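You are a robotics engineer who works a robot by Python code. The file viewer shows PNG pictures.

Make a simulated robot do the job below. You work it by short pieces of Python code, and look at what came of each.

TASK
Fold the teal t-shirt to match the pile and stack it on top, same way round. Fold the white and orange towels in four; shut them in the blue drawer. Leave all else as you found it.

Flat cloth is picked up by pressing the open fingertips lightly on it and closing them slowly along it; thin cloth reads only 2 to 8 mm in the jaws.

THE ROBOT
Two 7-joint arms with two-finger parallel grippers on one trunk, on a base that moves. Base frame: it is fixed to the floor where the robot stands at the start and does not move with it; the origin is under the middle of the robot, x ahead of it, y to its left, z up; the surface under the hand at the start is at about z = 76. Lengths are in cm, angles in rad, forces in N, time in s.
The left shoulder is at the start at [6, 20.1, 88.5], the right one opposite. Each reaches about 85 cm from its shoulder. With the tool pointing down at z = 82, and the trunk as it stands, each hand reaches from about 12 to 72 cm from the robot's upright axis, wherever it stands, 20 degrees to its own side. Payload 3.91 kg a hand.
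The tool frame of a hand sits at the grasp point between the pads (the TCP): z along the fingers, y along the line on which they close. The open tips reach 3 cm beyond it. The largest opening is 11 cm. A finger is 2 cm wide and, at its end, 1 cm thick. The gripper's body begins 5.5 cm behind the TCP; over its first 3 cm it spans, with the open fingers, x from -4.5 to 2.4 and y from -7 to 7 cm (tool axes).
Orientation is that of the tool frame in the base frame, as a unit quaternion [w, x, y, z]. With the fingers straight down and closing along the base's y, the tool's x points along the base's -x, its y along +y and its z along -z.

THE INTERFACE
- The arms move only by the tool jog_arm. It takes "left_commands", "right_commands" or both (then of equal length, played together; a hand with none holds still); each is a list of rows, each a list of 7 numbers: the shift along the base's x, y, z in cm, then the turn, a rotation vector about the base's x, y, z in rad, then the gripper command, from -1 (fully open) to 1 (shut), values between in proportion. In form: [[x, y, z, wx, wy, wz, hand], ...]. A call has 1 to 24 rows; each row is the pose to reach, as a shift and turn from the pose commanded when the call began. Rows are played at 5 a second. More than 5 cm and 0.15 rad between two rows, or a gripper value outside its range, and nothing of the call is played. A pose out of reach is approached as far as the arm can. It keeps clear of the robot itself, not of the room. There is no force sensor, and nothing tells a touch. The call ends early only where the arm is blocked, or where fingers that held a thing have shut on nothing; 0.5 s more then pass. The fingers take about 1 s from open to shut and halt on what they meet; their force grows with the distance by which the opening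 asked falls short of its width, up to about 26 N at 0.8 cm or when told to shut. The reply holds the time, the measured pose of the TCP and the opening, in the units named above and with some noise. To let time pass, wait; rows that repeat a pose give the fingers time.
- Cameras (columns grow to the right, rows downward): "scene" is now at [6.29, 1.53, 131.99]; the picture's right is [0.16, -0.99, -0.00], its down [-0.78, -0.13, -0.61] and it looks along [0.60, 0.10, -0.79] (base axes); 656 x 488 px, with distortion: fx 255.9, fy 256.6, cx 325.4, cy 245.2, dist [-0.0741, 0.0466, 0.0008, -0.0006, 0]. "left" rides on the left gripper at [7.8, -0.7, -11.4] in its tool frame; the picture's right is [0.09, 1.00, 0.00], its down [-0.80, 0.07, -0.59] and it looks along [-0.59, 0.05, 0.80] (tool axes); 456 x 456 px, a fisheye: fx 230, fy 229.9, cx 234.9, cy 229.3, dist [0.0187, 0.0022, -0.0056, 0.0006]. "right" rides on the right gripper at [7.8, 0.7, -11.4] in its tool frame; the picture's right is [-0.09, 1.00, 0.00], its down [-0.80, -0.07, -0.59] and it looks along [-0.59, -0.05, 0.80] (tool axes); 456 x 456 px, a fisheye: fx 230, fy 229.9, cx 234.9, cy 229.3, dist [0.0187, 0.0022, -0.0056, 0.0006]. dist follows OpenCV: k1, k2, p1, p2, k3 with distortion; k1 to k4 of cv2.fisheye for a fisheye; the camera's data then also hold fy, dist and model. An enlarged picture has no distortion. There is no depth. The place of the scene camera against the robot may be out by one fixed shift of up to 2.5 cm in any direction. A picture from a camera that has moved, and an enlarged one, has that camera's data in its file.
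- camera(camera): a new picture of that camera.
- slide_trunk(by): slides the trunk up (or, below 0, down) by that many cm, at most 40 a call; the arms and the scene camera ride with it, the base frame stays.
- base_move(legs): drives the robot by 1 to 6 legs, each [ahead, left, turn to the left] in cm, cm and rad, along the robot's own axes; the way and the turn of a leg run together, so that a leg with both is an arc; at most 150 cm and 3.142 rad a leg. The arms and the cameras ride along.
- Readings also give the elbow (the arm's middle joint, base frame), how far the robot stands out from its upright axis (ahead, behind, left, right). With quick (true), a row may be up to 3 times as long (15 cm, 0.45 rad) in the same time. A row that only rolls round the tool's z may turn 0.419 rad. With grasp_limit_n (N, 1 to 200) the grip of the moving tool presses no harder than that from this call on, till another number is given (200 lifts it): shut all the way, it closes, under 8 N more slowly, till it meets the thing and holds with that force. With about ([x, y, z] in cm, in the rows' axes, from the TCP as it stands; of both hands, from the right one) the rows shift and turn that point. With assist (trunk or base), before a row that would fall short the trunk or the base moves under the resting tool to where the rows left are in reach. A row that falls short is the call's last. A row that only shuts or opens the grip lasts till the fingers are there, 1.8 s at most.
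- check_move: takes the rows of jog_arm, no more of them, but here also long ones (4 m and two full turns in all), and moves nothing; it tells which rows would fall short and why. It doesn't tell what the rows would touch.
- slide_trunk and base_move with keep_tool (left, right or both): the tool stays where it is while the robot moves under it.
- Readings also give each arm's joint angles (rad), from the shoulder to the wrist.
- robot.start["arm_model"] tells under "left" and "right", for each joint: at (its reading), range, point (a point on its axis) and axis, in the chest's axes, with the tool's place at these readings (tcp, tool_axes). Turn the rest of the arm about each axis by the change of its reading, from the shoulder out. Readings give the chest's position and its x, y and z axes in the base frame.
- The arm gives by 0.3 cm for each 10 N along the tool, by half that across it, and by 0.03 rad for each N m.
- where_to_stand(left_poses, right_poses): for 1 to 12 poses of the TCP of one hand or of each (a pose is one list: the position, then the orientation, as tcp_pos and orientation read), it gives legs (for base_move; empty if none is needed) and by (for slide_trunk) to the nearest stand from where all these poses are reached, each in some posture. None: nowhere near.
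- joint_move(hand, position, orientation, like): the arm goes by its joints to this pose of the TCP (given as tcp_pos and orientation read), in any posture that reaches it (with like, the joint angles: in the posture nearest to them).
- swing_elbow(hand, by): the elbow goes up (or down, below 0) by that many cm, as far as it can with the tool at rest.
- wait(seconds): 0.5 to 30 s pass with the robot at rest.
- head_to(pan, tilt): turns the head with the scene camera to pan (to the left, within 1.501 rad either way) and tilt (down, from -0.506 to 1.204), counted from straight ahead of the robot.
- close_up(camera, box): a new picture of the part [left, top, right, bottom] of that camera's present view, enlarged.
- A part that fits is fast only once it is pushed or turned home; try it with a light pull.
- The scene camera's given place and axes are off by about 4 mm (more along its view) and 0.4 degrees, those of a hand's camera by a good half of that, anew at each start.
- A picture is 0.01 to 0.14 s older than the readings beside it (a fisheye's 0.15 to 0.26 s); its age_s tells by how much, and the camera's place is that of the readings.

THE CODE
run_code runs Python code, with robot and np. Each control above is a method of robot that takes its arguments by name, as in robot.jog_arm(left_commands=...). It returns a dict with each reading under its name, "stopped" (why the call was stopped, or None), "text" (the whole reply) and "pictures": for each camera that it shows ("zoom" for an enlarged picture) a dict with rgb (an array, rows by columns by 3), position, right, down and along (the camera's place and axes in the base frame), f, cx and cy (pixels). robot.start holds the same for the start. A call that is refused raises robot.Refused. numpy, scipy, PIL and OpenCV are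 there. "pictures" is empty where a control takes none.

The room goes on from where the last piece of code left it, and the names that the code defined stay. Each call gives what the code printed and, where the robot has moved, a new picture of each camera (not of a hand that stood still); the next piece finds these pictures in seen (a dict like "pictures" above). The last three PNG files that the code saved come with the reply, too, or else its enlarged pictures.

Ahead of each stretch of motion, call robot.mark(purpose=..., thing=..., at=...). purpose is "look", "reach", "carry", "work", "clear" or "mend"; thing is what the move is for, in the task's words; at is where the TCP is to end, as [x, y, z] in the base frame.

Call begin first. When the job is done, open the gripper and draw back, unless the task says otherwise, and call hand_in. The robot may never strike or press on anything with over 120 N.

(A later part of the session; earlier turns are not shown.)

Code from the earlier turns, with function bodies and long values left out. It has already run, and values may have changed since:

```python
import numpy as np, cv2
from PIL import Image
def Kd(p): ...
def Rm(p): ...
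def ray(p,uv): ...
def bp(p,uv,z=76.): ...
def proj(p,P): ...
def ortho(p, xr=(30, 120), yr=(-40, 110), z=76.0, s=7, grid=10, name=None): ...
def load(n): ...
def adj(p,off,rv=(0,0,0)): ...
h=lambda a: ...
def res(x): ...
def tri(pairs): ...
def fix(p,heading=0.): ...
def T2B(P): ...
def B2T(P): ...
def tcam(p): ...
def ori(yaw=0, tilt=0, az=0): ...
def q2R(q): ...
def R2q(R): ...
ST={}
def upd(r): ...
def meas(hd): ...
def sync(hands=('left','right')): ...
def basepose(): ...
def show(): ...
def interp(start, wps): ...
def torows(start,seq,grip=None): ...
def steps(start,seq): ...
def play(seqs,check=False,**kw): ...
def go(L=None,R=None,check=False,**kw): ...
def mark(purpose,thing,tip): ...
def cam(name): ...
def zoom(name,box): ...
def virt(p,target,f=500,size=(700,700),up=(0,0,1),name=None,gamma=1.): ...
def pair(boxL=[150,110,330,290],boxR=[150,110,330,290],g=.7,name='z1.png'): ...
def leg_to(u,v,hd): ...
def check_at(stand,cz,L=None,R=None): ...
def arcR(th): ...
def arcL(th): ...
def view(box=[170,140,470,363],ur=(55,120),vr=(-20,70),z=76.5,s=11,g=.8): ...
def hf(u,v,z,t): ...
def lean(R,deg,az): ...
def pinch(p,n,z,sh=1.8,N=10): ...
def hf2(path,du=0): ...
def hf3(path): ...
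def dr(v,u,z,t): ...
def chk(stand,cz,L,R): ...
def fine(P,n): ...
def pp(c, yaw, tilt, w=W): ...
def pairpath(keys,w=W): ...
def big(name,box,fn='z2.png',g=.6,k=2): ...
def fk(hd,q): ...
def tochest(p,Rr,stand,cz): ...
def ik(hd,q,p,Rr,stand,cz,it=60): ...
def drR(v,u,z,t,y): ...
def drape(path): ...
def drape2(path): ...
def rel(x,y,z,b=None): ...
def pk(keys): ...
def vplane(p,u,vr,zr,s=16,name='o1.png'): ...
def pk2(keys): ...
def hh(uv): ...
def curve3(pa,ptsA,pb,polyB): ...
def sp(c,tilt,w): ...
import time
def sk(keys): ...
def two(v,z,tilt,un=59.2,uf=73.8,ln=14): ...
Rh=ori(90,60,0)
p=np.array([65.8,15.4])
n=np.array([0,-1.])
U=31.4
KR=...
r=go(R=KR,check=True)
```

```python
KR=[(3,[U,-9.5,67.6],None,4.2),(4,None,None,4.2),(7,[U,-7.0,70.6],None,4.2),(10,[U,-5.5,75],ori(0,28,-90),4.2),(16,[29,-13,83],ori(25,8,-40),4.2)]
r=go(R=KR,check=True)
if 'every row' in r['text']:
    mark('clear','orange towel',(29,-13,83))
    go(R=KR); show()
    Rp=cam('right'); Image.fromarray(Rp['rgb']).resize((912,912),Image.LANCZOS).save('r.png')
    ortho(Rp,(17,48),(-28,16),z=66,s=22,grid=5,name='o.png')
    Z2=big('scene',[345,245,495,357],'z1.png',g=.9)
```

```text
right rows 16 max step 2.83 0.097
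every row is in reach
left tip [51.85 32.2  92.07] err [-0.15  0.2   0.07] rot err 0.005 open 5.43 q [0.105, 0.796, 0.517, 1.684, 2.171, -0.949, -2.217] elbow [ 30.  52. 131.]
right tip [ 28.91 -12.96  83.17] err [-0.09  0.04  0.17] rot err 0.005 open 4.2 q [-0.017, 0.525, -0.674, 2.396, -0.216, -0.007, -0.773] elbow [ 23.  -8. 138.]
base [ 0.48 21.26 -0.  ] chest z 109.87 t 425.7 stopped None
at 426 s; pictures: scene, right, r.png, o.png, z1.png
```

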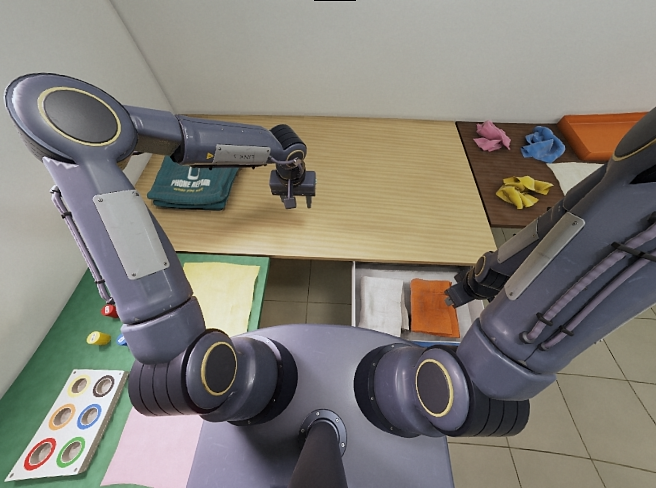

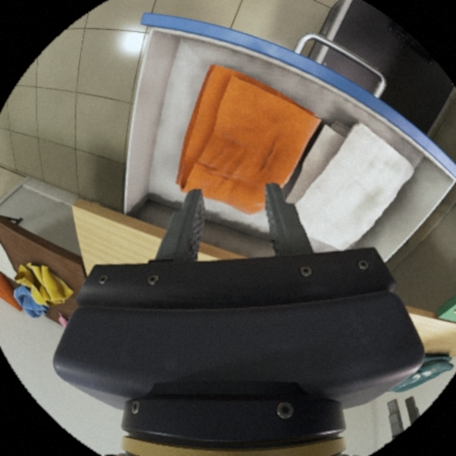

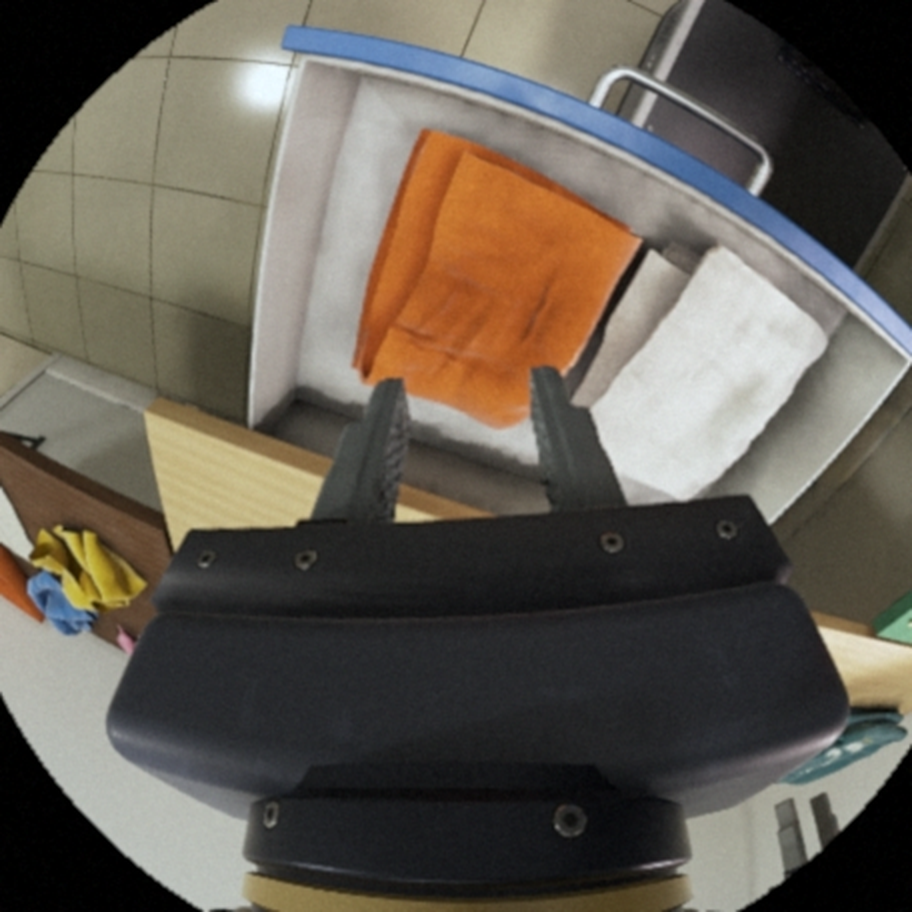

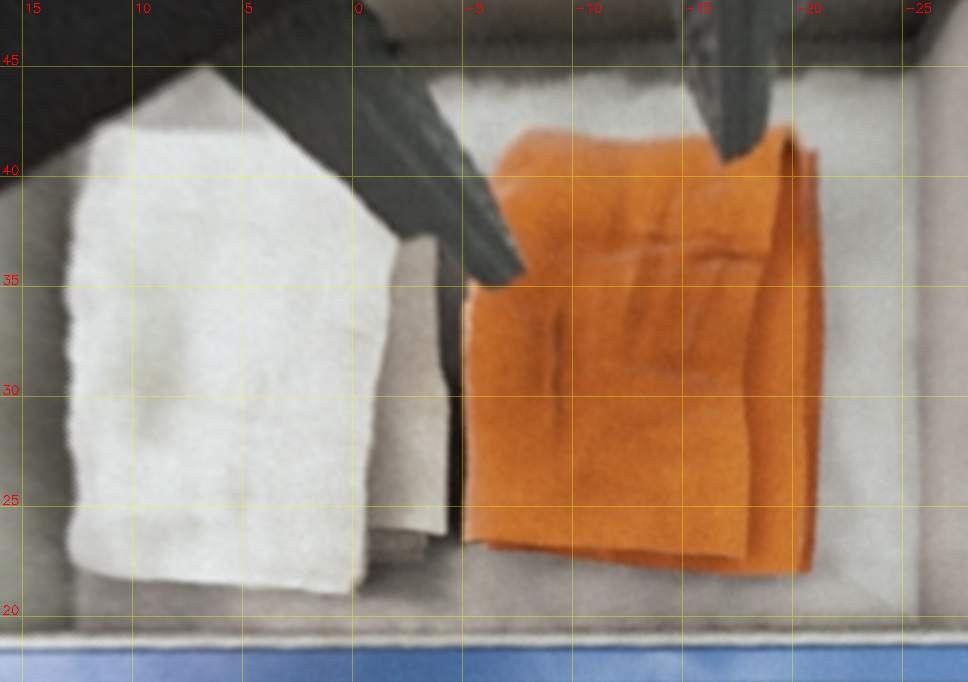

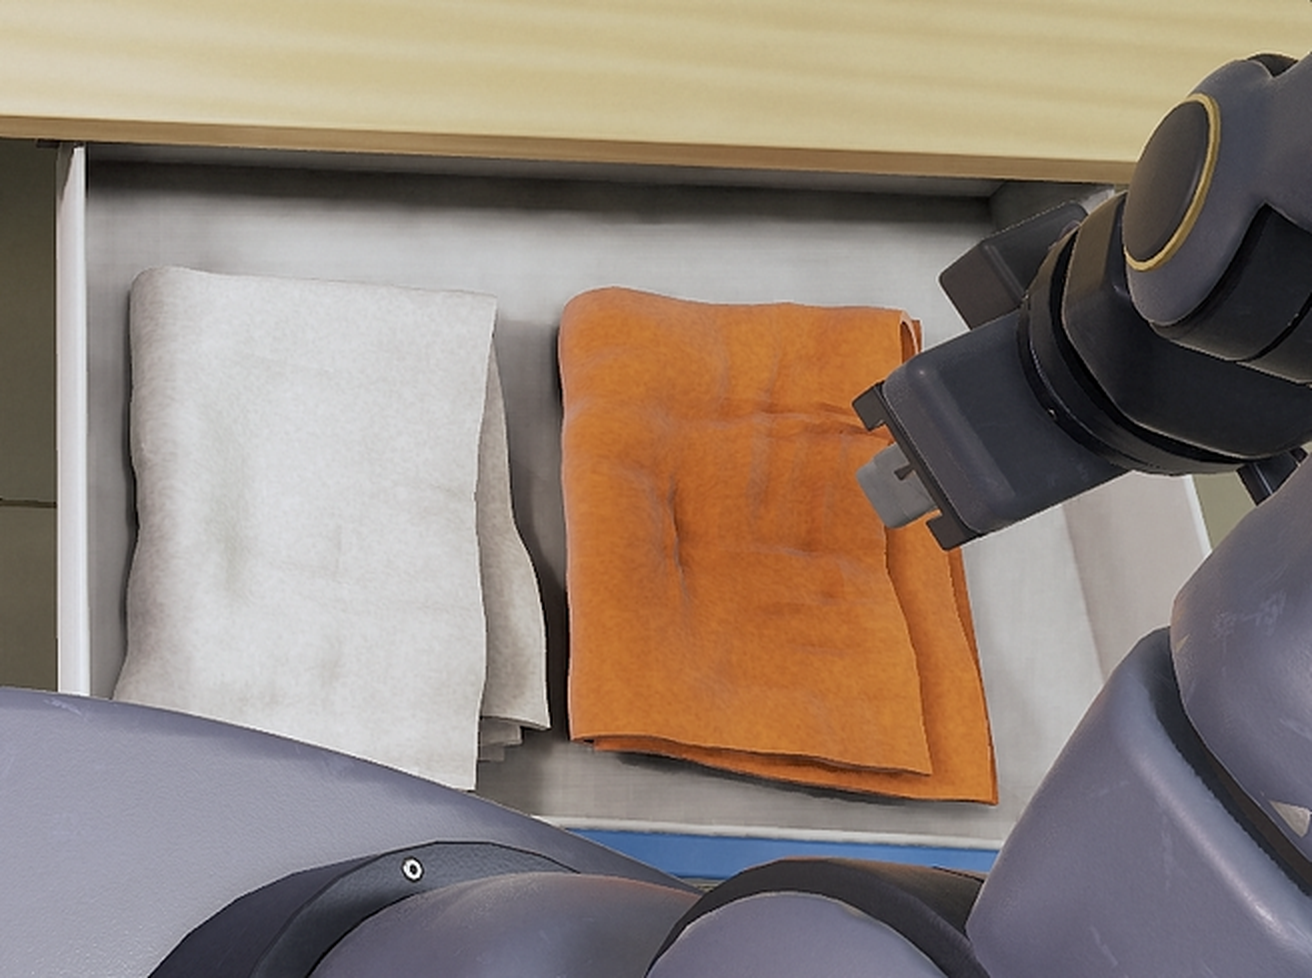

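```python
ZR=big('right',[180,45,290,155],'z2.png',g=.8)
ZR2=big('right',[290,100,430,260],'z3.png',g=1.3)
Zs=big('scene',[420,315,470,352],'z1.png',g=.8)
print('orange fold far',tri([(Rp,hh((503,428))),(Z2,hh((610,287)))]),'orange near fold',tri([(Rp,hh((642,238))),(Z2,hh((570,740)))]),'top corner',tri([(Rp,hh((464,152))),(Z2,hh((930,773)))]),'2nd',tri([(Rp,hh((422,130))),(Z2,hh((993,802)))]))
print('white top corner',tri([(Rp,hh((718,246))),(Z2,hh((474,789)))]),'2nd',tri([(Rp,hh((651,250))),(Z2,hh((549,729)))]),'far fold',tri([(Rp,hh((683,498))),(Z2,hh((150,268)))]))
```

```text
orange fold far (array([40.82, -8.11, 67.76]), [0.2, 0.2]) orange near fold (array([23.3 , -5.05, 65.82]), [0.07, 0.07]) top corner (array([ 22.49, -17.7 ,  67.35]), [0.11, 0.11]) 2nd (array([ 22.12, -21.17,  64.58]), [0.14, 0.14])
white top corner (array([21.06, -0.78, 67.48]), [0.1, 0.1]) 2nd (array([23.66, -4.21, 66.11]), [0.13, 0.13]) far fold (array([41.43, 10.52, 66.7 ]), [0.05, 0.05])
at 426 s; pictures: z2.png, z3.png, z1.png
```

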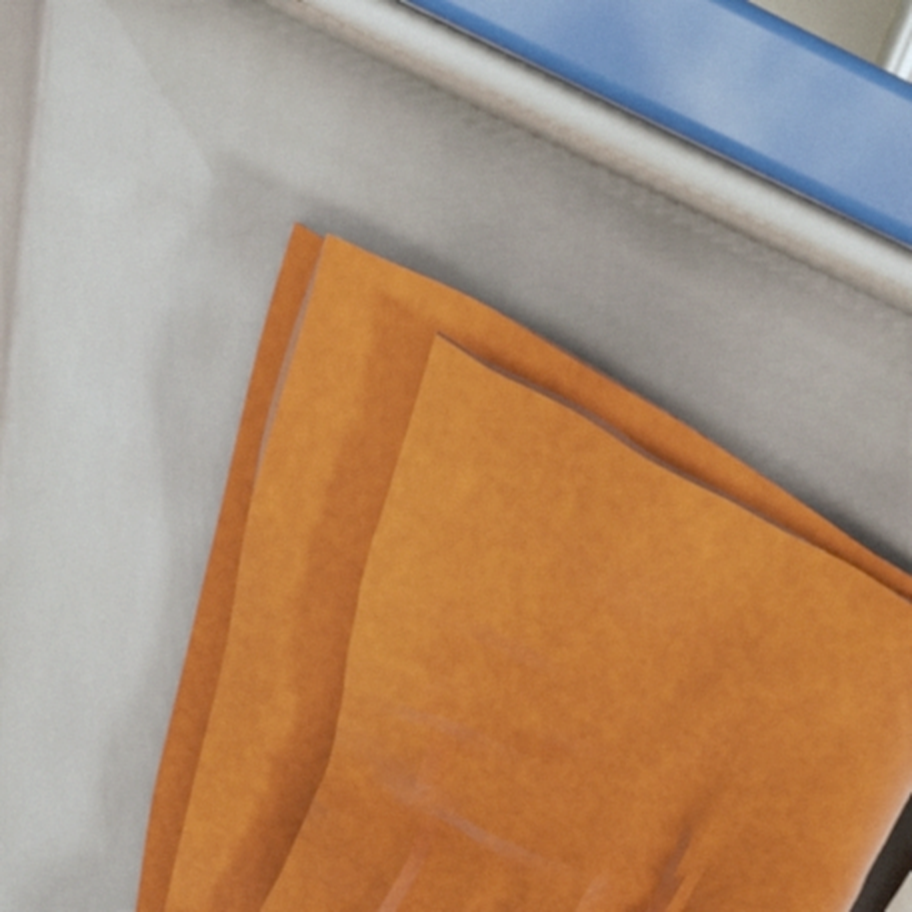

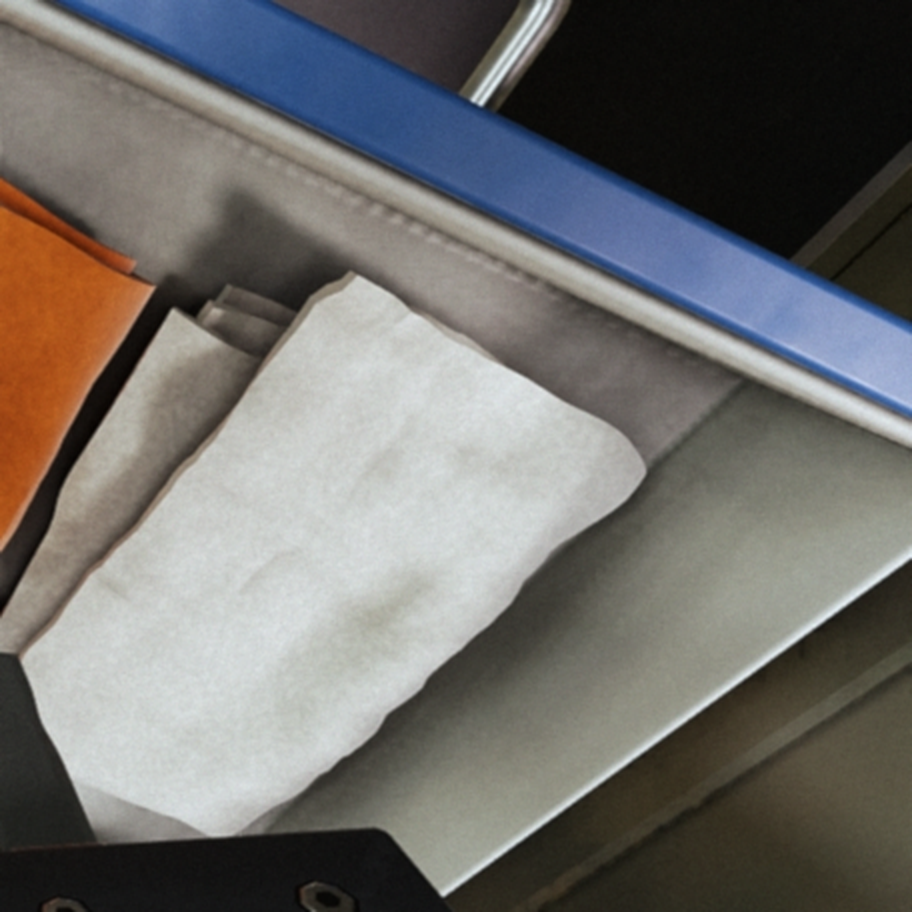

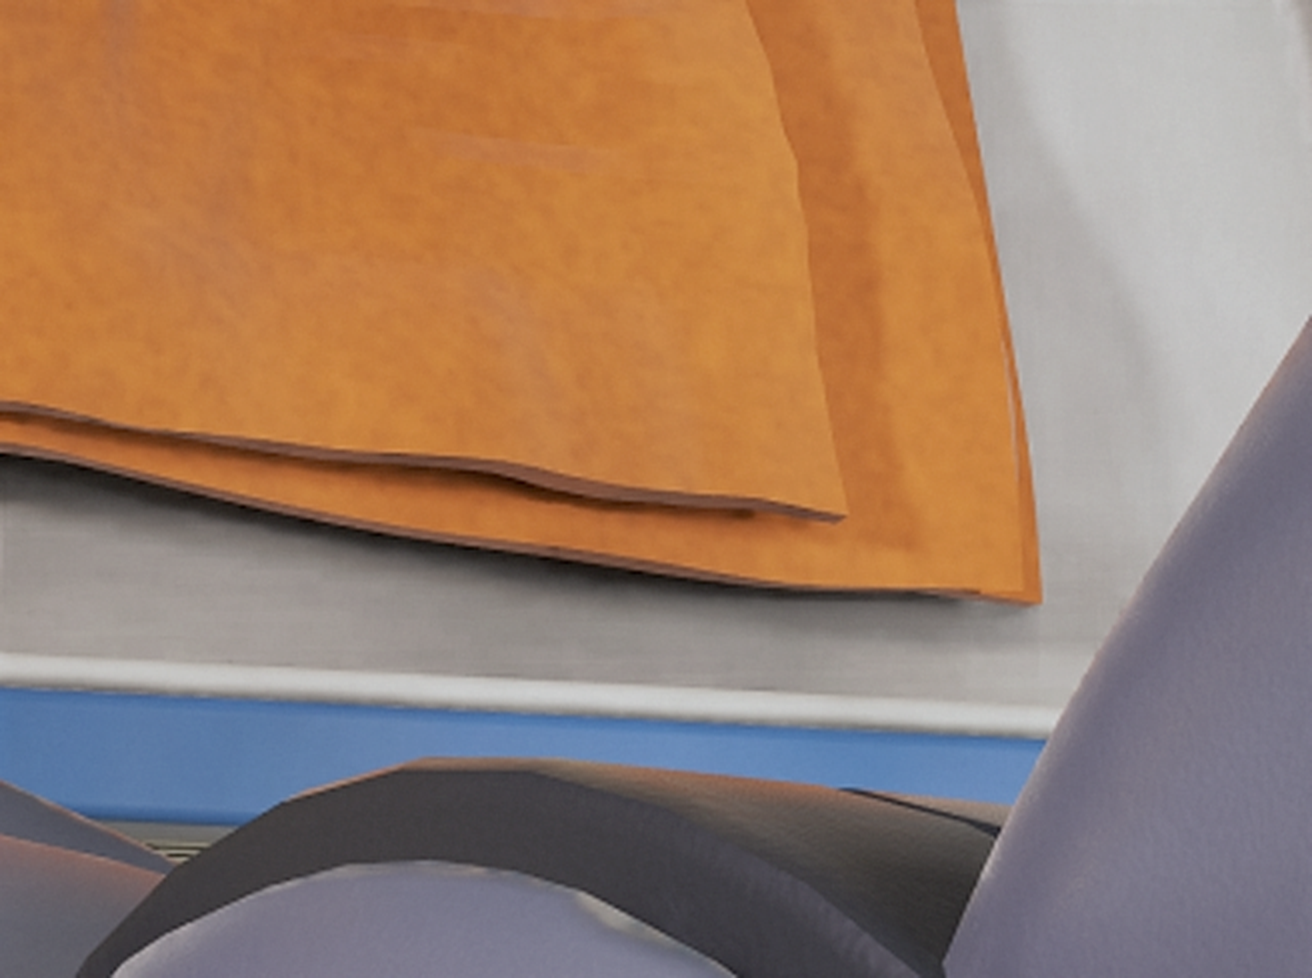

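```python
KR=[(6,[19,-14.5,81.5],ori(58,28,0),4),(11,[10.5,-11,76.5],ori(80,45,0),3.6),(16,[10.8,-6.4,69.8],Rh,3.3),(19,[14,-6.2,67.85],Rh,3.3),(21,[15.7,-6.2,66.9],Rh,3.3)]
r=go(R=KR+[(26,[25,-6.15,67],None,None),(32,[42.8,-6.15,67],None,None)],check=True)
if 'every row' in r['text']:
    mark('reach','blue drawer',(15.6,-6.15,66.9))
    go(R=KR[:3]); show()
    ZR=big('right',[130,70,330,270],'z2.png',g=.6)
    print(proj(ZR,[[14.15,-9.7,67.6],[14.15,-3,67.6]])*2)
```

```text
right rows 32 max step 3.48 0.113
every row is in reach
left tip [51.79 32.12 92.1 ] err [-0.21  0.12  0.1 ] rot err 0.005 open 5.43 q [0.105, 0.798, 0.517, 1.681, 2.173, -0.951, -2.218] elbow [ 31.  52. 131.]
right tip [10.62 -6.33 69.89] err [-0.18  0.07  0.09] rot err 0.005 open 3.3 q [1.721, 1.557, -0.508, 2.066, -1.546, -1.6, -2.431] elbow [  1. -30.  99.]
base [ 0.48 21.26 -0.  ] chest z 109.87 t 430.1 stopped None
[[474.69 396.12]
 [498.58 664.13]]
at 430 s; pictures: scene, right, z2.png
```

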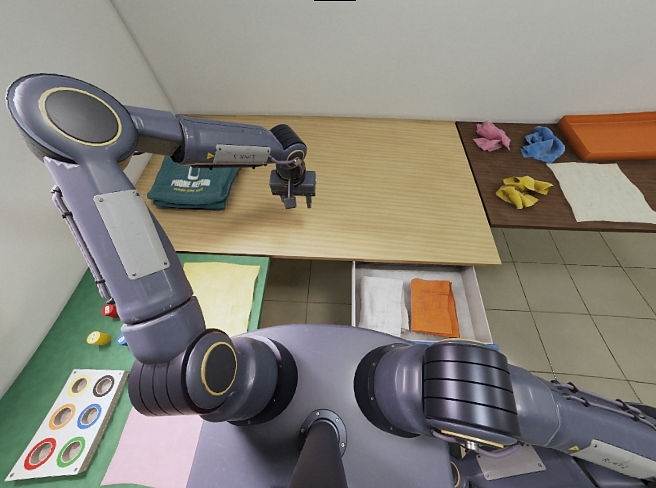

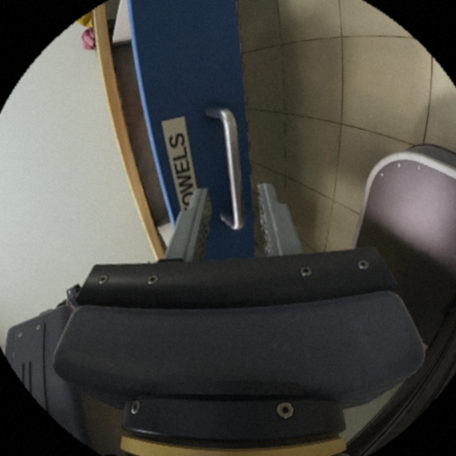

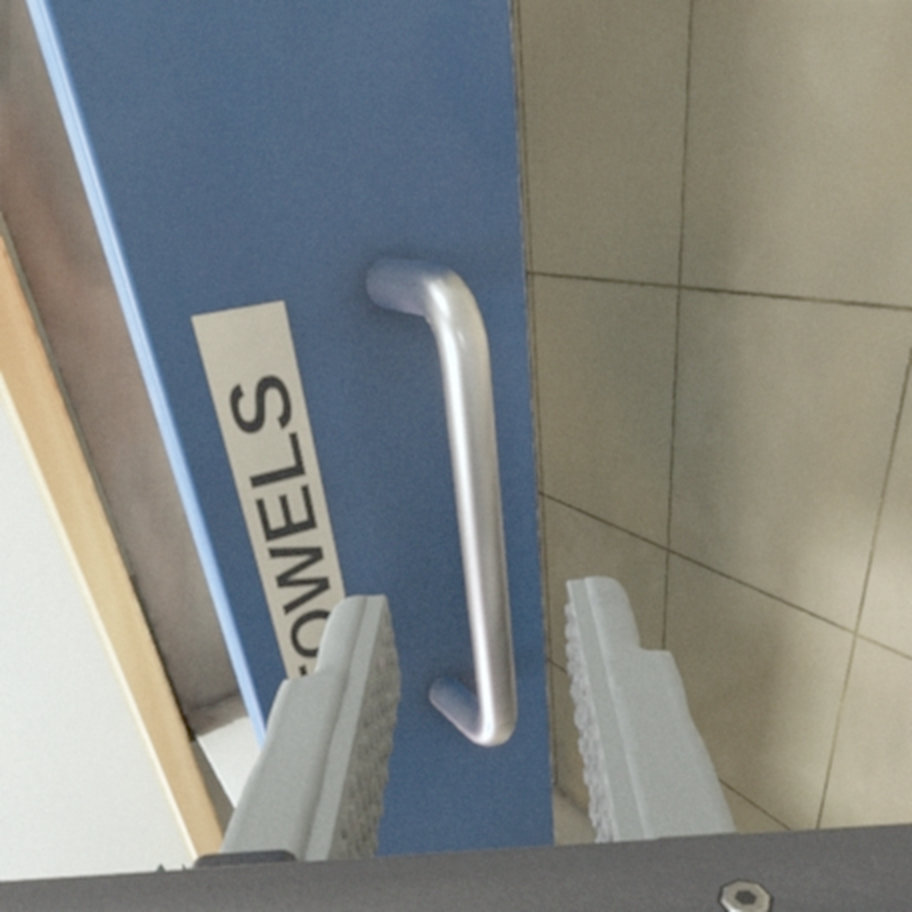

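```python
go(R=[(3,[14,-6.2,67.85],Rh,3.3),(5,[15.7,-6.2,66.9],Rh,3.3),(6,None,None,3.3),(7,None,None,0)]); show()
if 0.8<ST['right_opening']<1.3:
    mark('work','blue drawer',(42.8,-6.15,67))
    go(R=[(3,[18,-6.15,67],None,0),(15,[38,-6.15,67],None,0),(19,[41.7,-6.15,67],None,0),(22,[42.9,-6.15,67],None,0)]); show()
    ZR=big('right',[60,30,330,300],'z2.png',g=.6)
    Z2=big('scene',[335,235,495,315],'z1.png',g=.6)
```

```text
left tip [51.81 32.14 92.09] err [-0.19  0.14  0.09] rot err 0.005 open 5.43 q [0.105, 0.798, 0.517, 1.681, 2.173, -0.951, -2.218] elbow [ 31.  52. 131.]
right tip [15.55 -6.14 67.04] err [-0.15  0.06  0.14] rot err 0.009 open 0.99 q [1.637, 1.602, -0.367, 2.053, -1.396, -1.52, -2.433] elbow [  4. -30.  97.]
base [ 0.48 21.26 -0.  ] chest z 109.87 t 432.4 stopped None
left tip [51.78 32.13 92.11] err [-0.22  0.13  0.11] rot err 0.005 open 5.43 q [0.105, 0.798, 0.517, 1.682, 2.171, -0.949, -2.217] elbow [ 31.  52. 131.]
right tip [42.24 -6.   67.03] err [-0.66  0.15  0.03] rot err 0.014 open 0.99 q [1.14, 1.513, 0.243, 1.993, -0.667, -1.154, -2.454] elbow [ 20. -28. 101.]
base [ 0.48 21.26 -0.  ] chest z 109.93 t 437.2 stopped None
at 437 s; pictures: scene, right, z2.png, z1.png
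```

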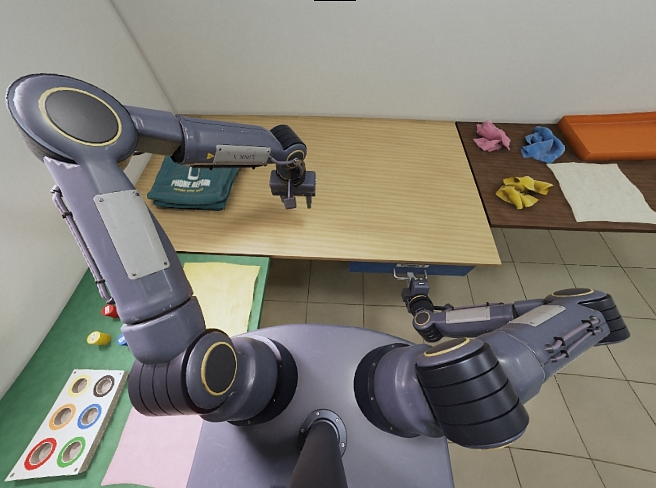

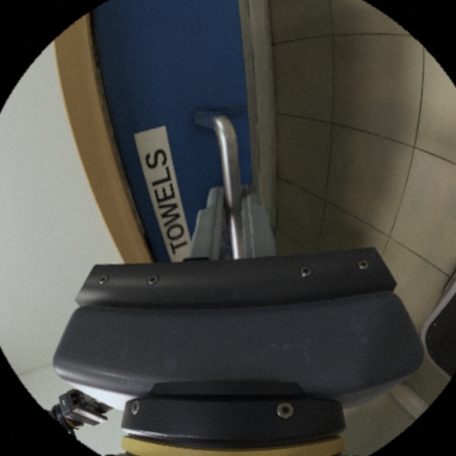

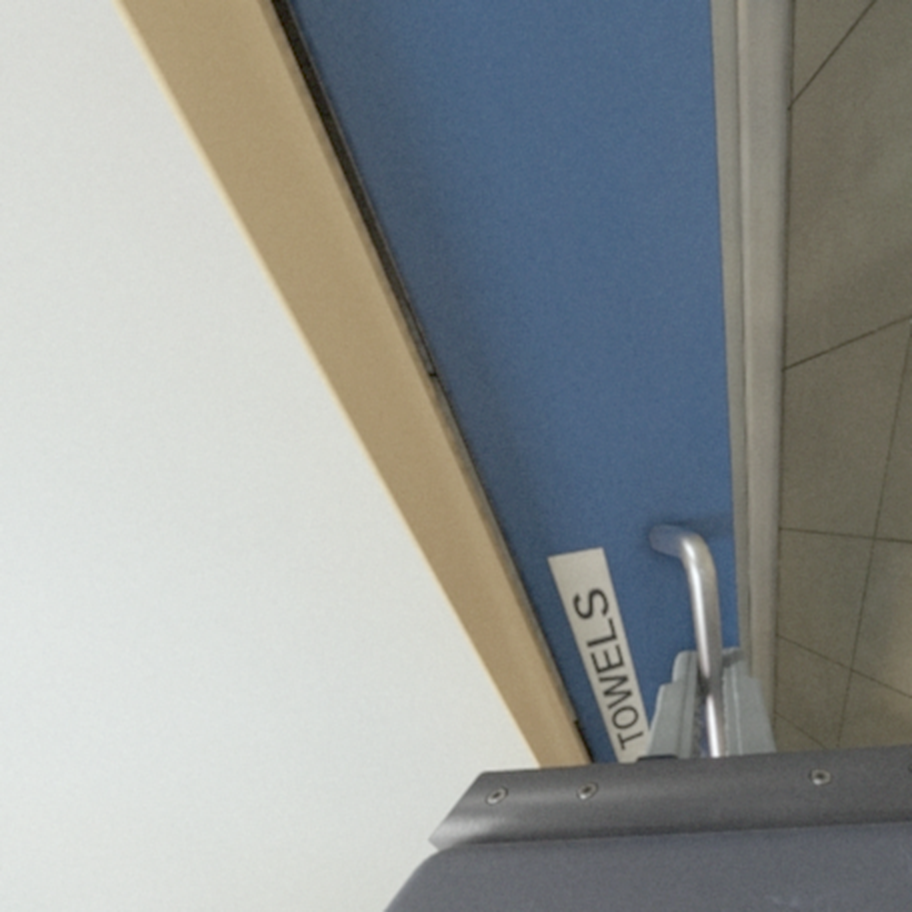

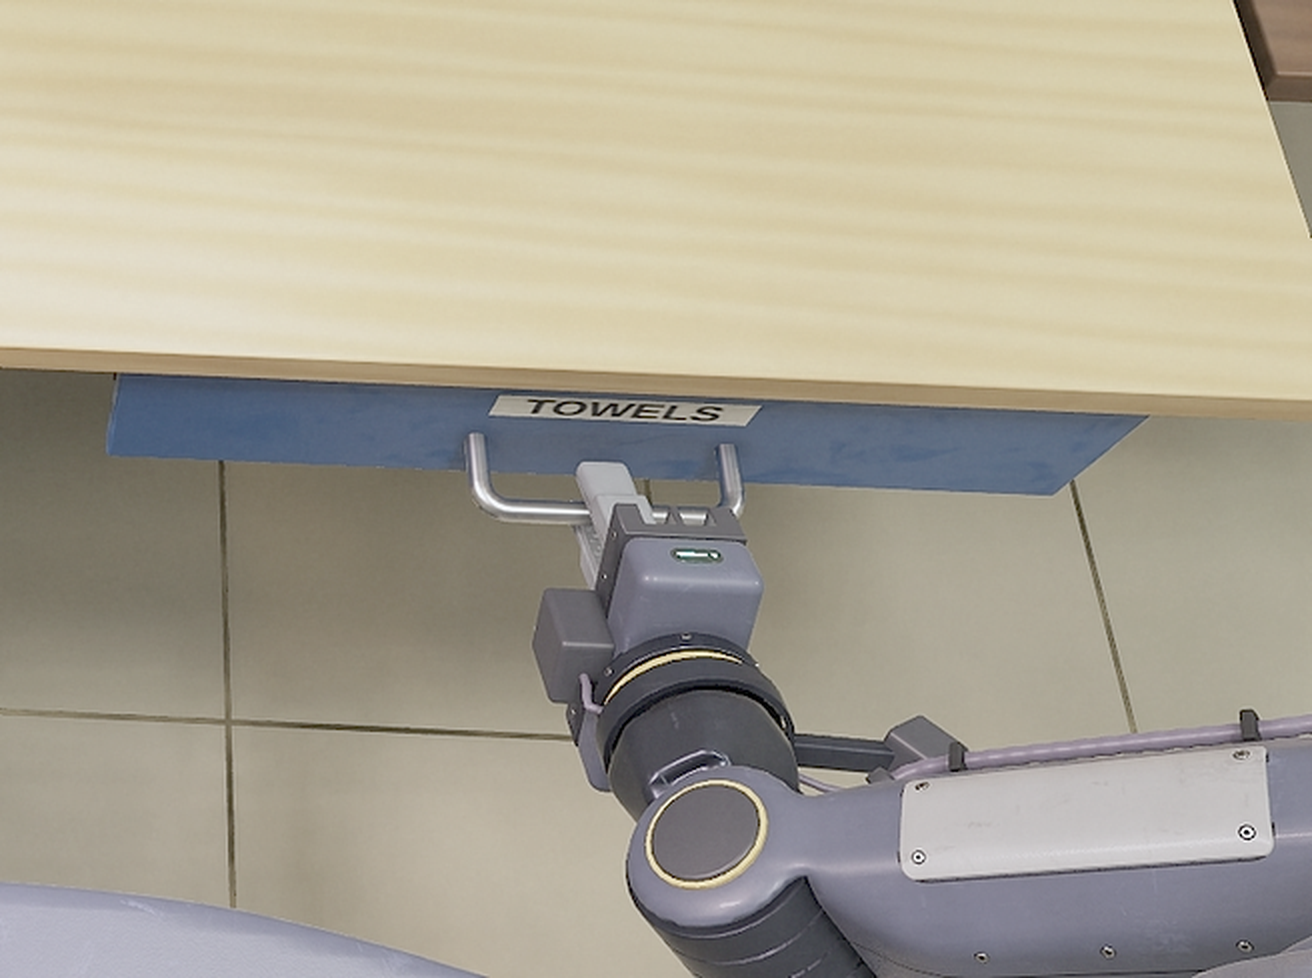

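```python
Z2=big('scene',[370,235,470,310],'z1.png',g=.6)
print(Z2['position'])
```

```text
[  5.44  21.91 151.01]
at 437 s; pictures: z1.png
```

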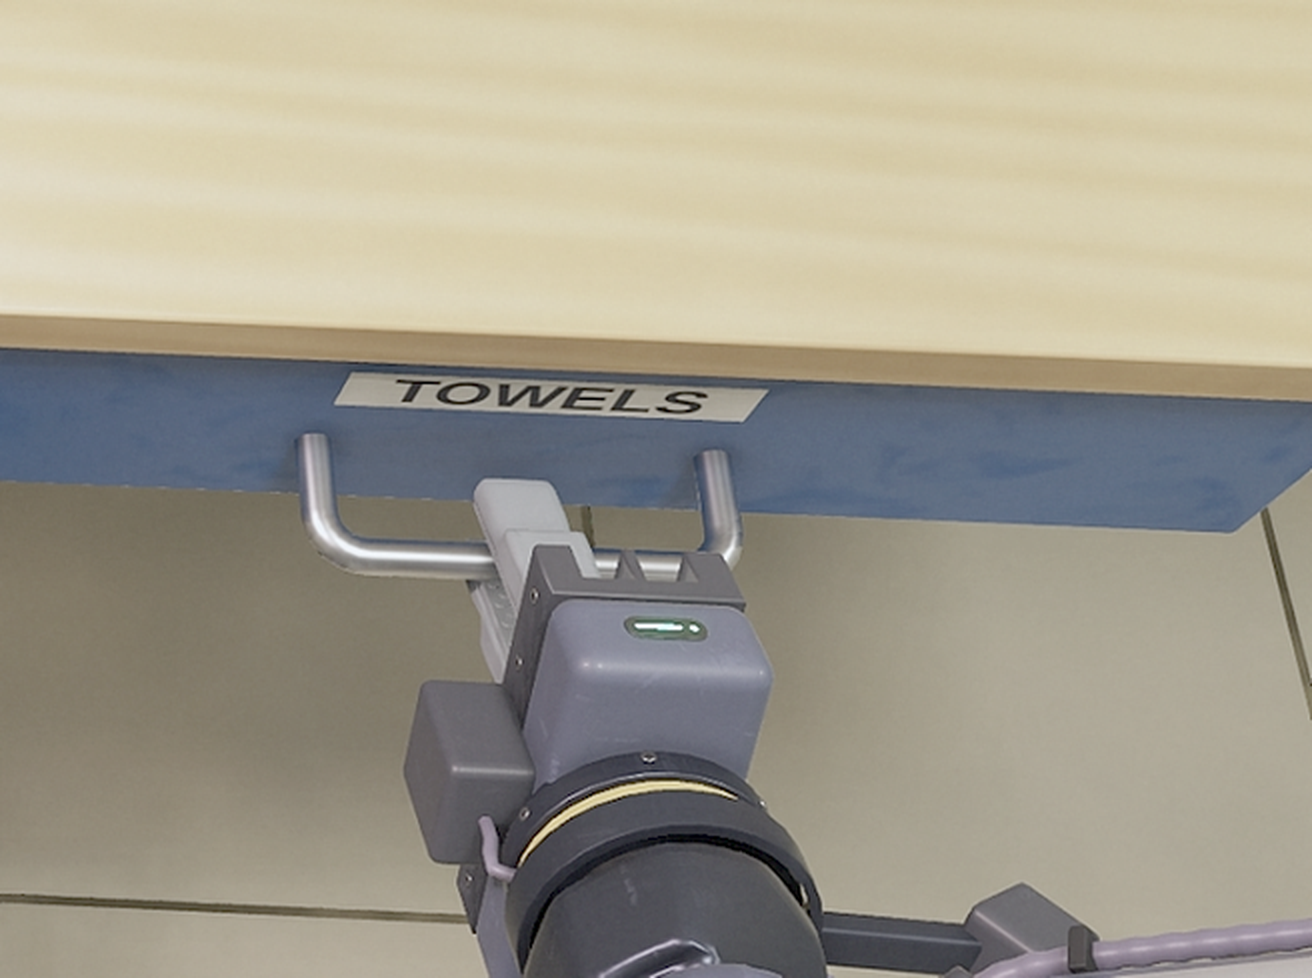

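```python
go(R=[(3,[43.4,-6.15,67],None,0)]); show()
Z2=big('scene',[370,235,470,310],'z1.png',g=.6)
```

```text
left tip [51.75 32.12 92.13] err [-0.25  0.12  0.13] rot err 0.006 open 5.43 q [0.105, 0.798, 0.517, 1.682, 2.171, -0.949, -2.217] elbow [ 31.  52. 131.]
right tip [42.55 -6.   67.03] err [-0.85  0.15  0.03] rot err 0.014 open 0.99 q [1.133, 1.513, 0.248, 1.988, -0.658, -1.148, -2.452] elbow [ 21. -28. 101.]
base [ 0.47 21.26 -0.  ] chest z 109.94 t 438.1 stopped None
at 438 s; pictures: scene, right, z1.png
```

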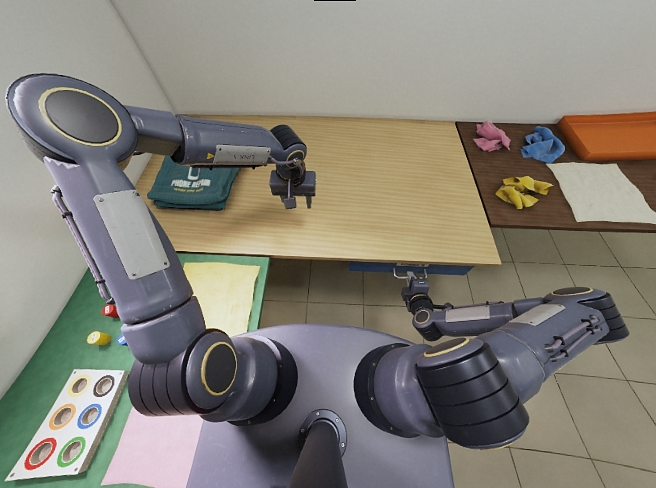

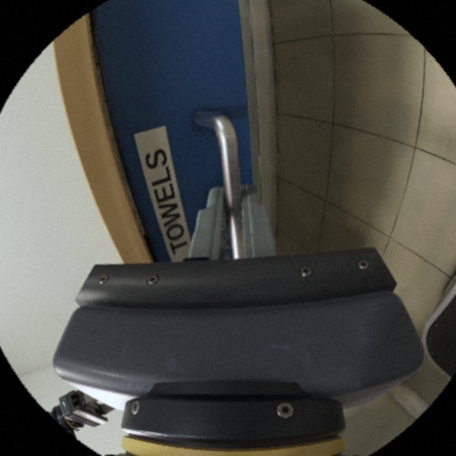

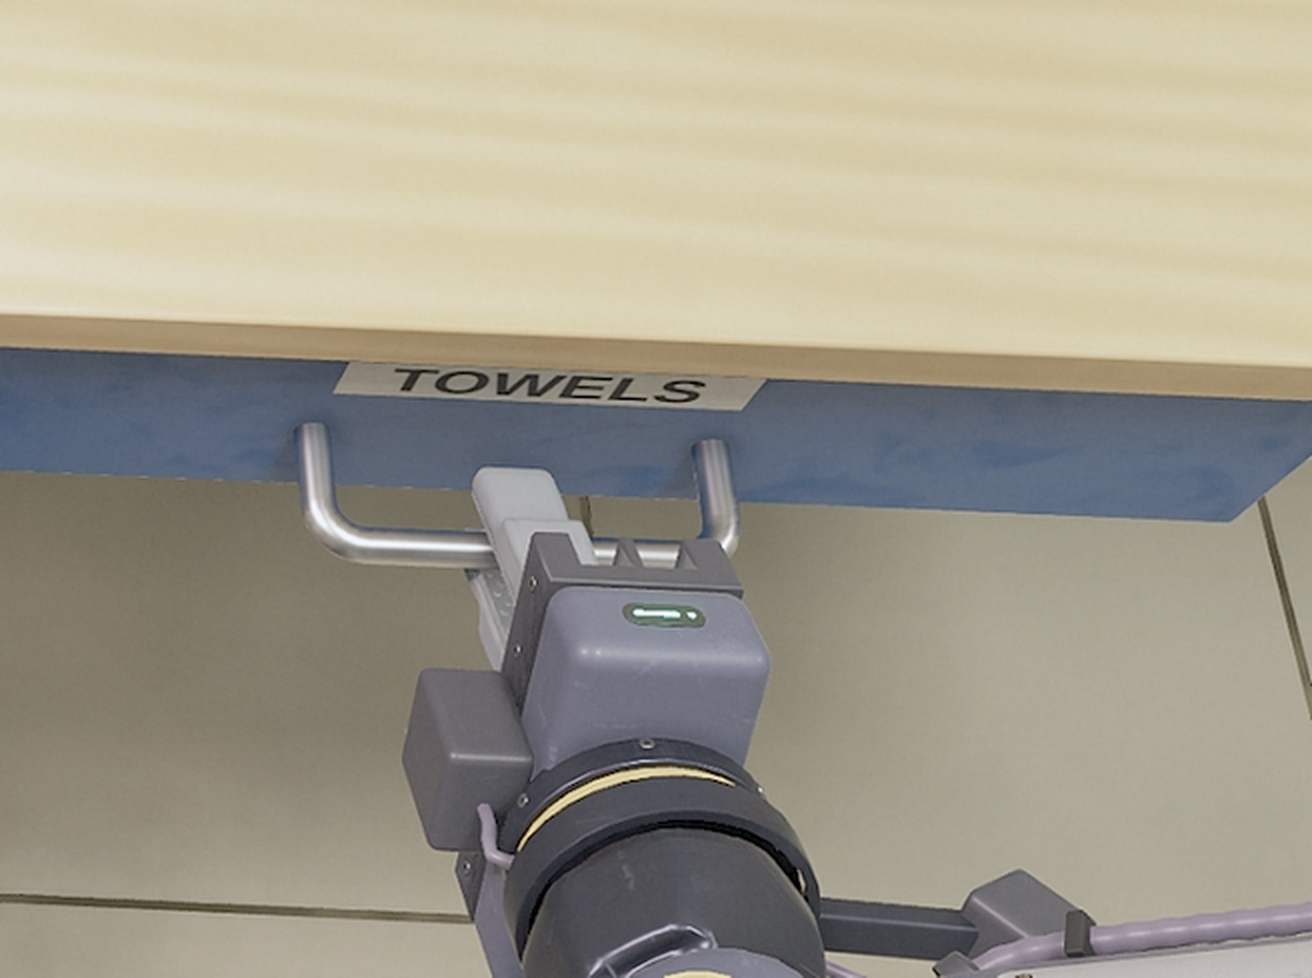

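```python
mark('clear','blue drawer',(30,-9,76))
KR=[(1,[42.8,-6.15,67],None,0),(2,None,None,3.2),(6,[37,-6.3,70.3],None,3.4),(12,[30,-9,76],ori(90,50,0),10.5)]
KL=[(2,None,None,5.6),(12,[40,33,92],ori(0,4,0),10.5)]
r=go(L=KL,R=KR,check=True)
if 'every row' in r['text']:
    go(R=KR[:2]); go(L=[(10,*KL[1][1:])],R=[(t-2,*k) for t,*k in KR[2:]]); show()
    time.sleep(2)
    Z2=big('scene',[370,235,470,310],'z1.png',g=.6)
    S=cam('scene'); Image.fromarray(S['rgb']).resize((1312,976),Image.LANCZOS).save('s.png')
    Zp=big('scene',[130,125,270,230],'z2.png',g=.7)
```

```text
left rows 12 max step 2.10 0.007
right rows 12 max step 2.20 0.029
every row is in reach
left tip [39.79 33.11 92.07] err [-0.21  0.11  0.07] rot err 0.005 open 10.53 q [0.143, 0.604, 0.559, 2.073, 2.192, -0.857, -2.049] elbow [ 25.  54. 135.]
right tip [29.8  -8.89 76.08] err [-0.2   0.11  0.08] rot err 0.005 open 10.47 q [1.304, 1.143, 0.049, 2.454, -0.768, -1.18, -2.456] elbow [ 14. -31. 113.]
base [ 0.48 21.26 -0.  ] chest z 109.96 t 441.5 stopped None
at 441 s; pictures: scene, right, left, z1.png, s.png, z2.png
```

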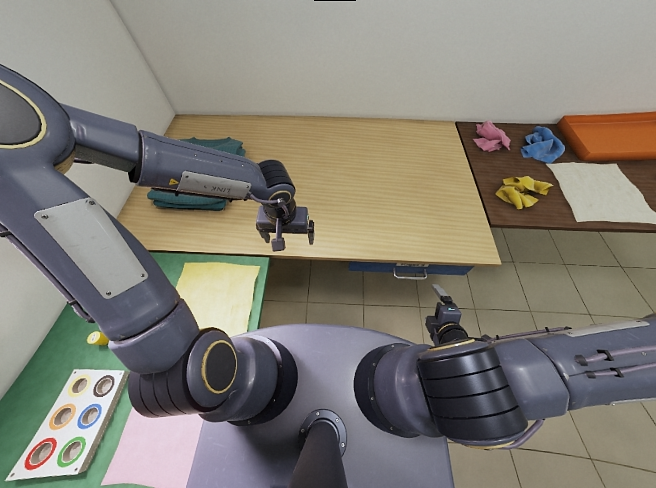

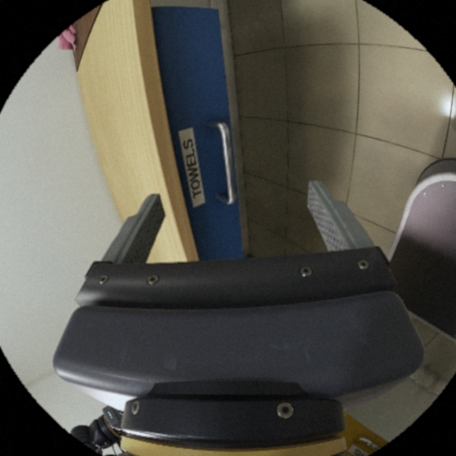

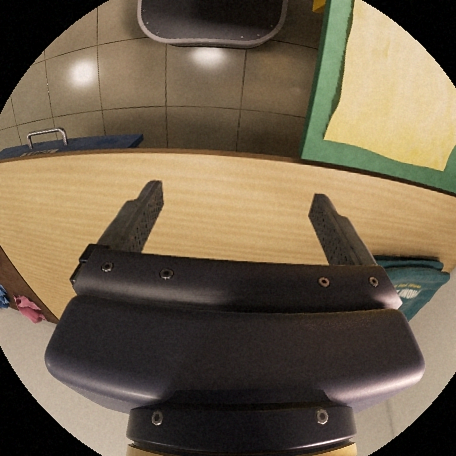

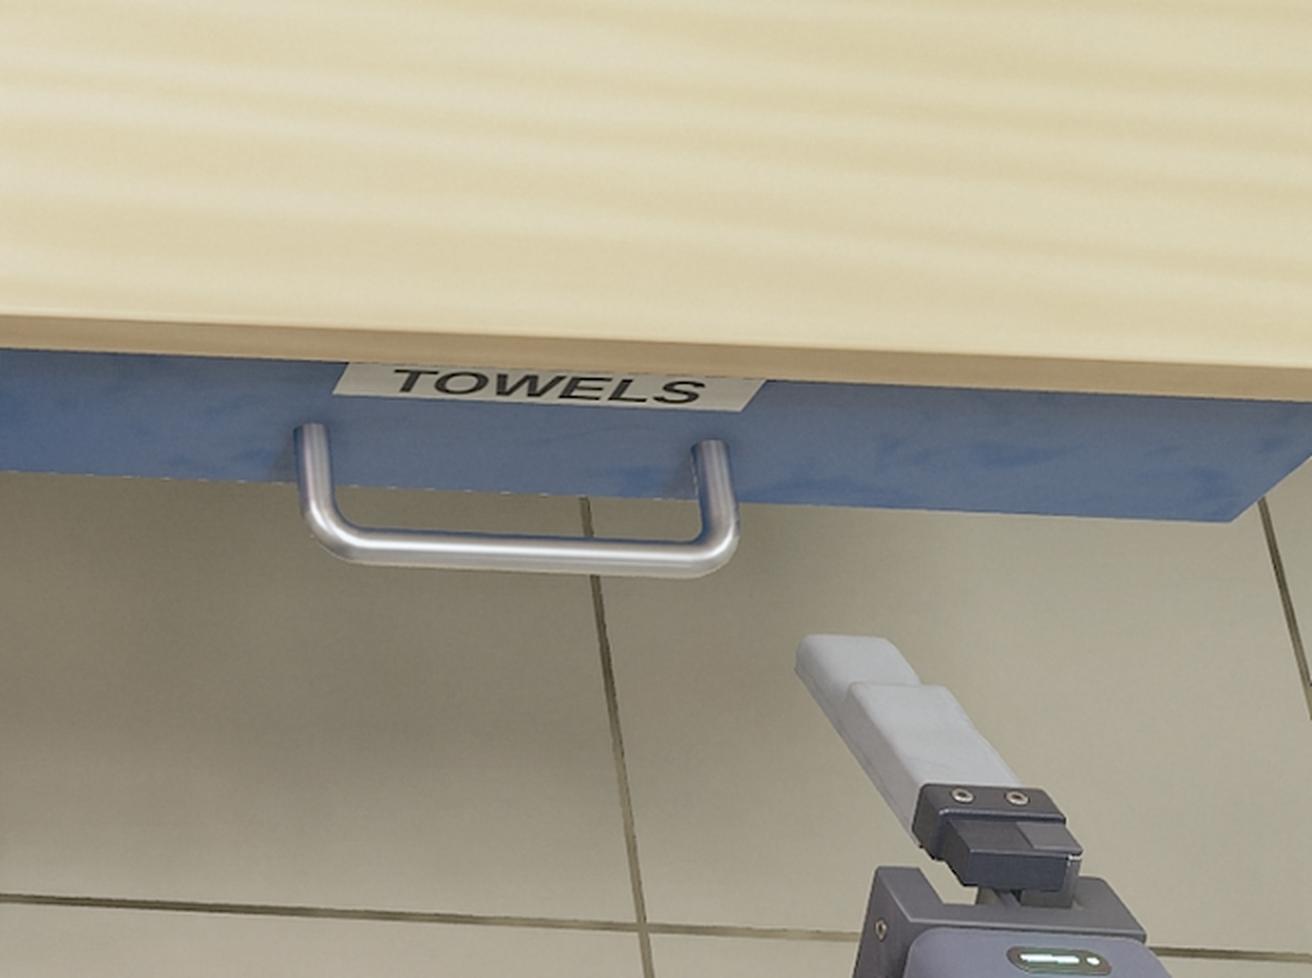

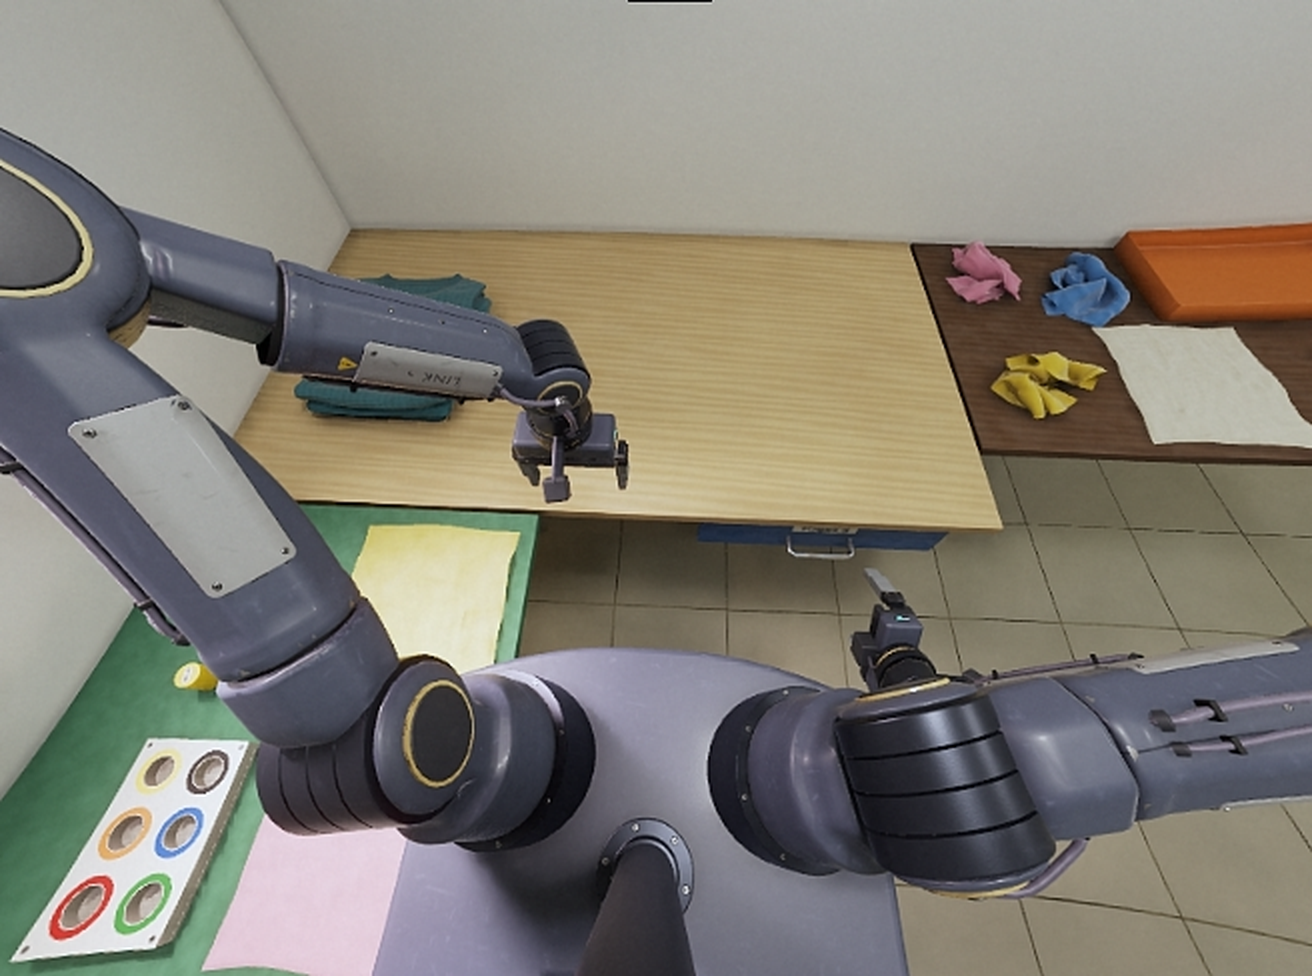

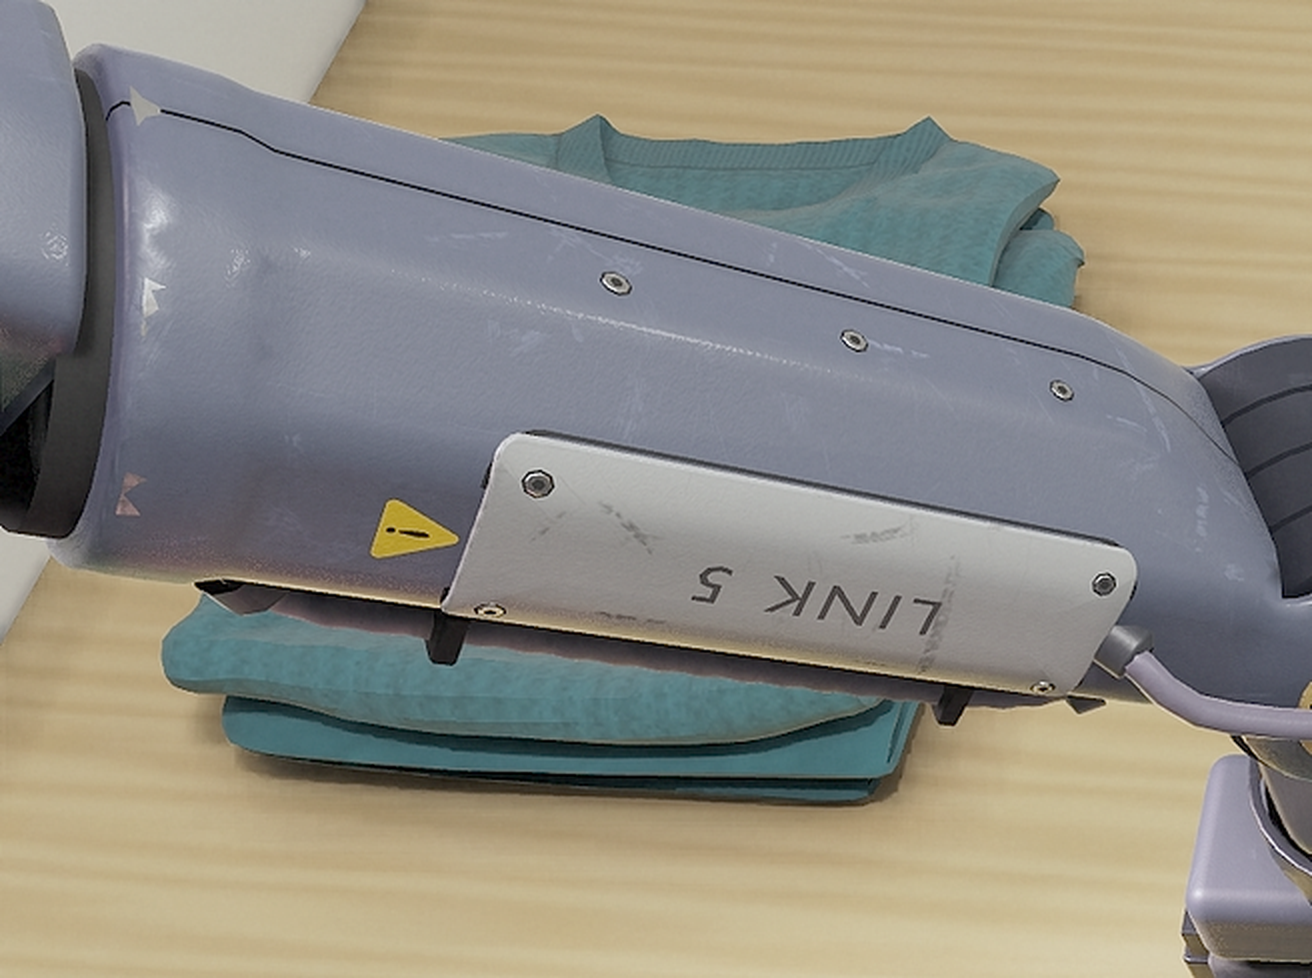

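Request:
hand_in()

```text
Handed in.
```

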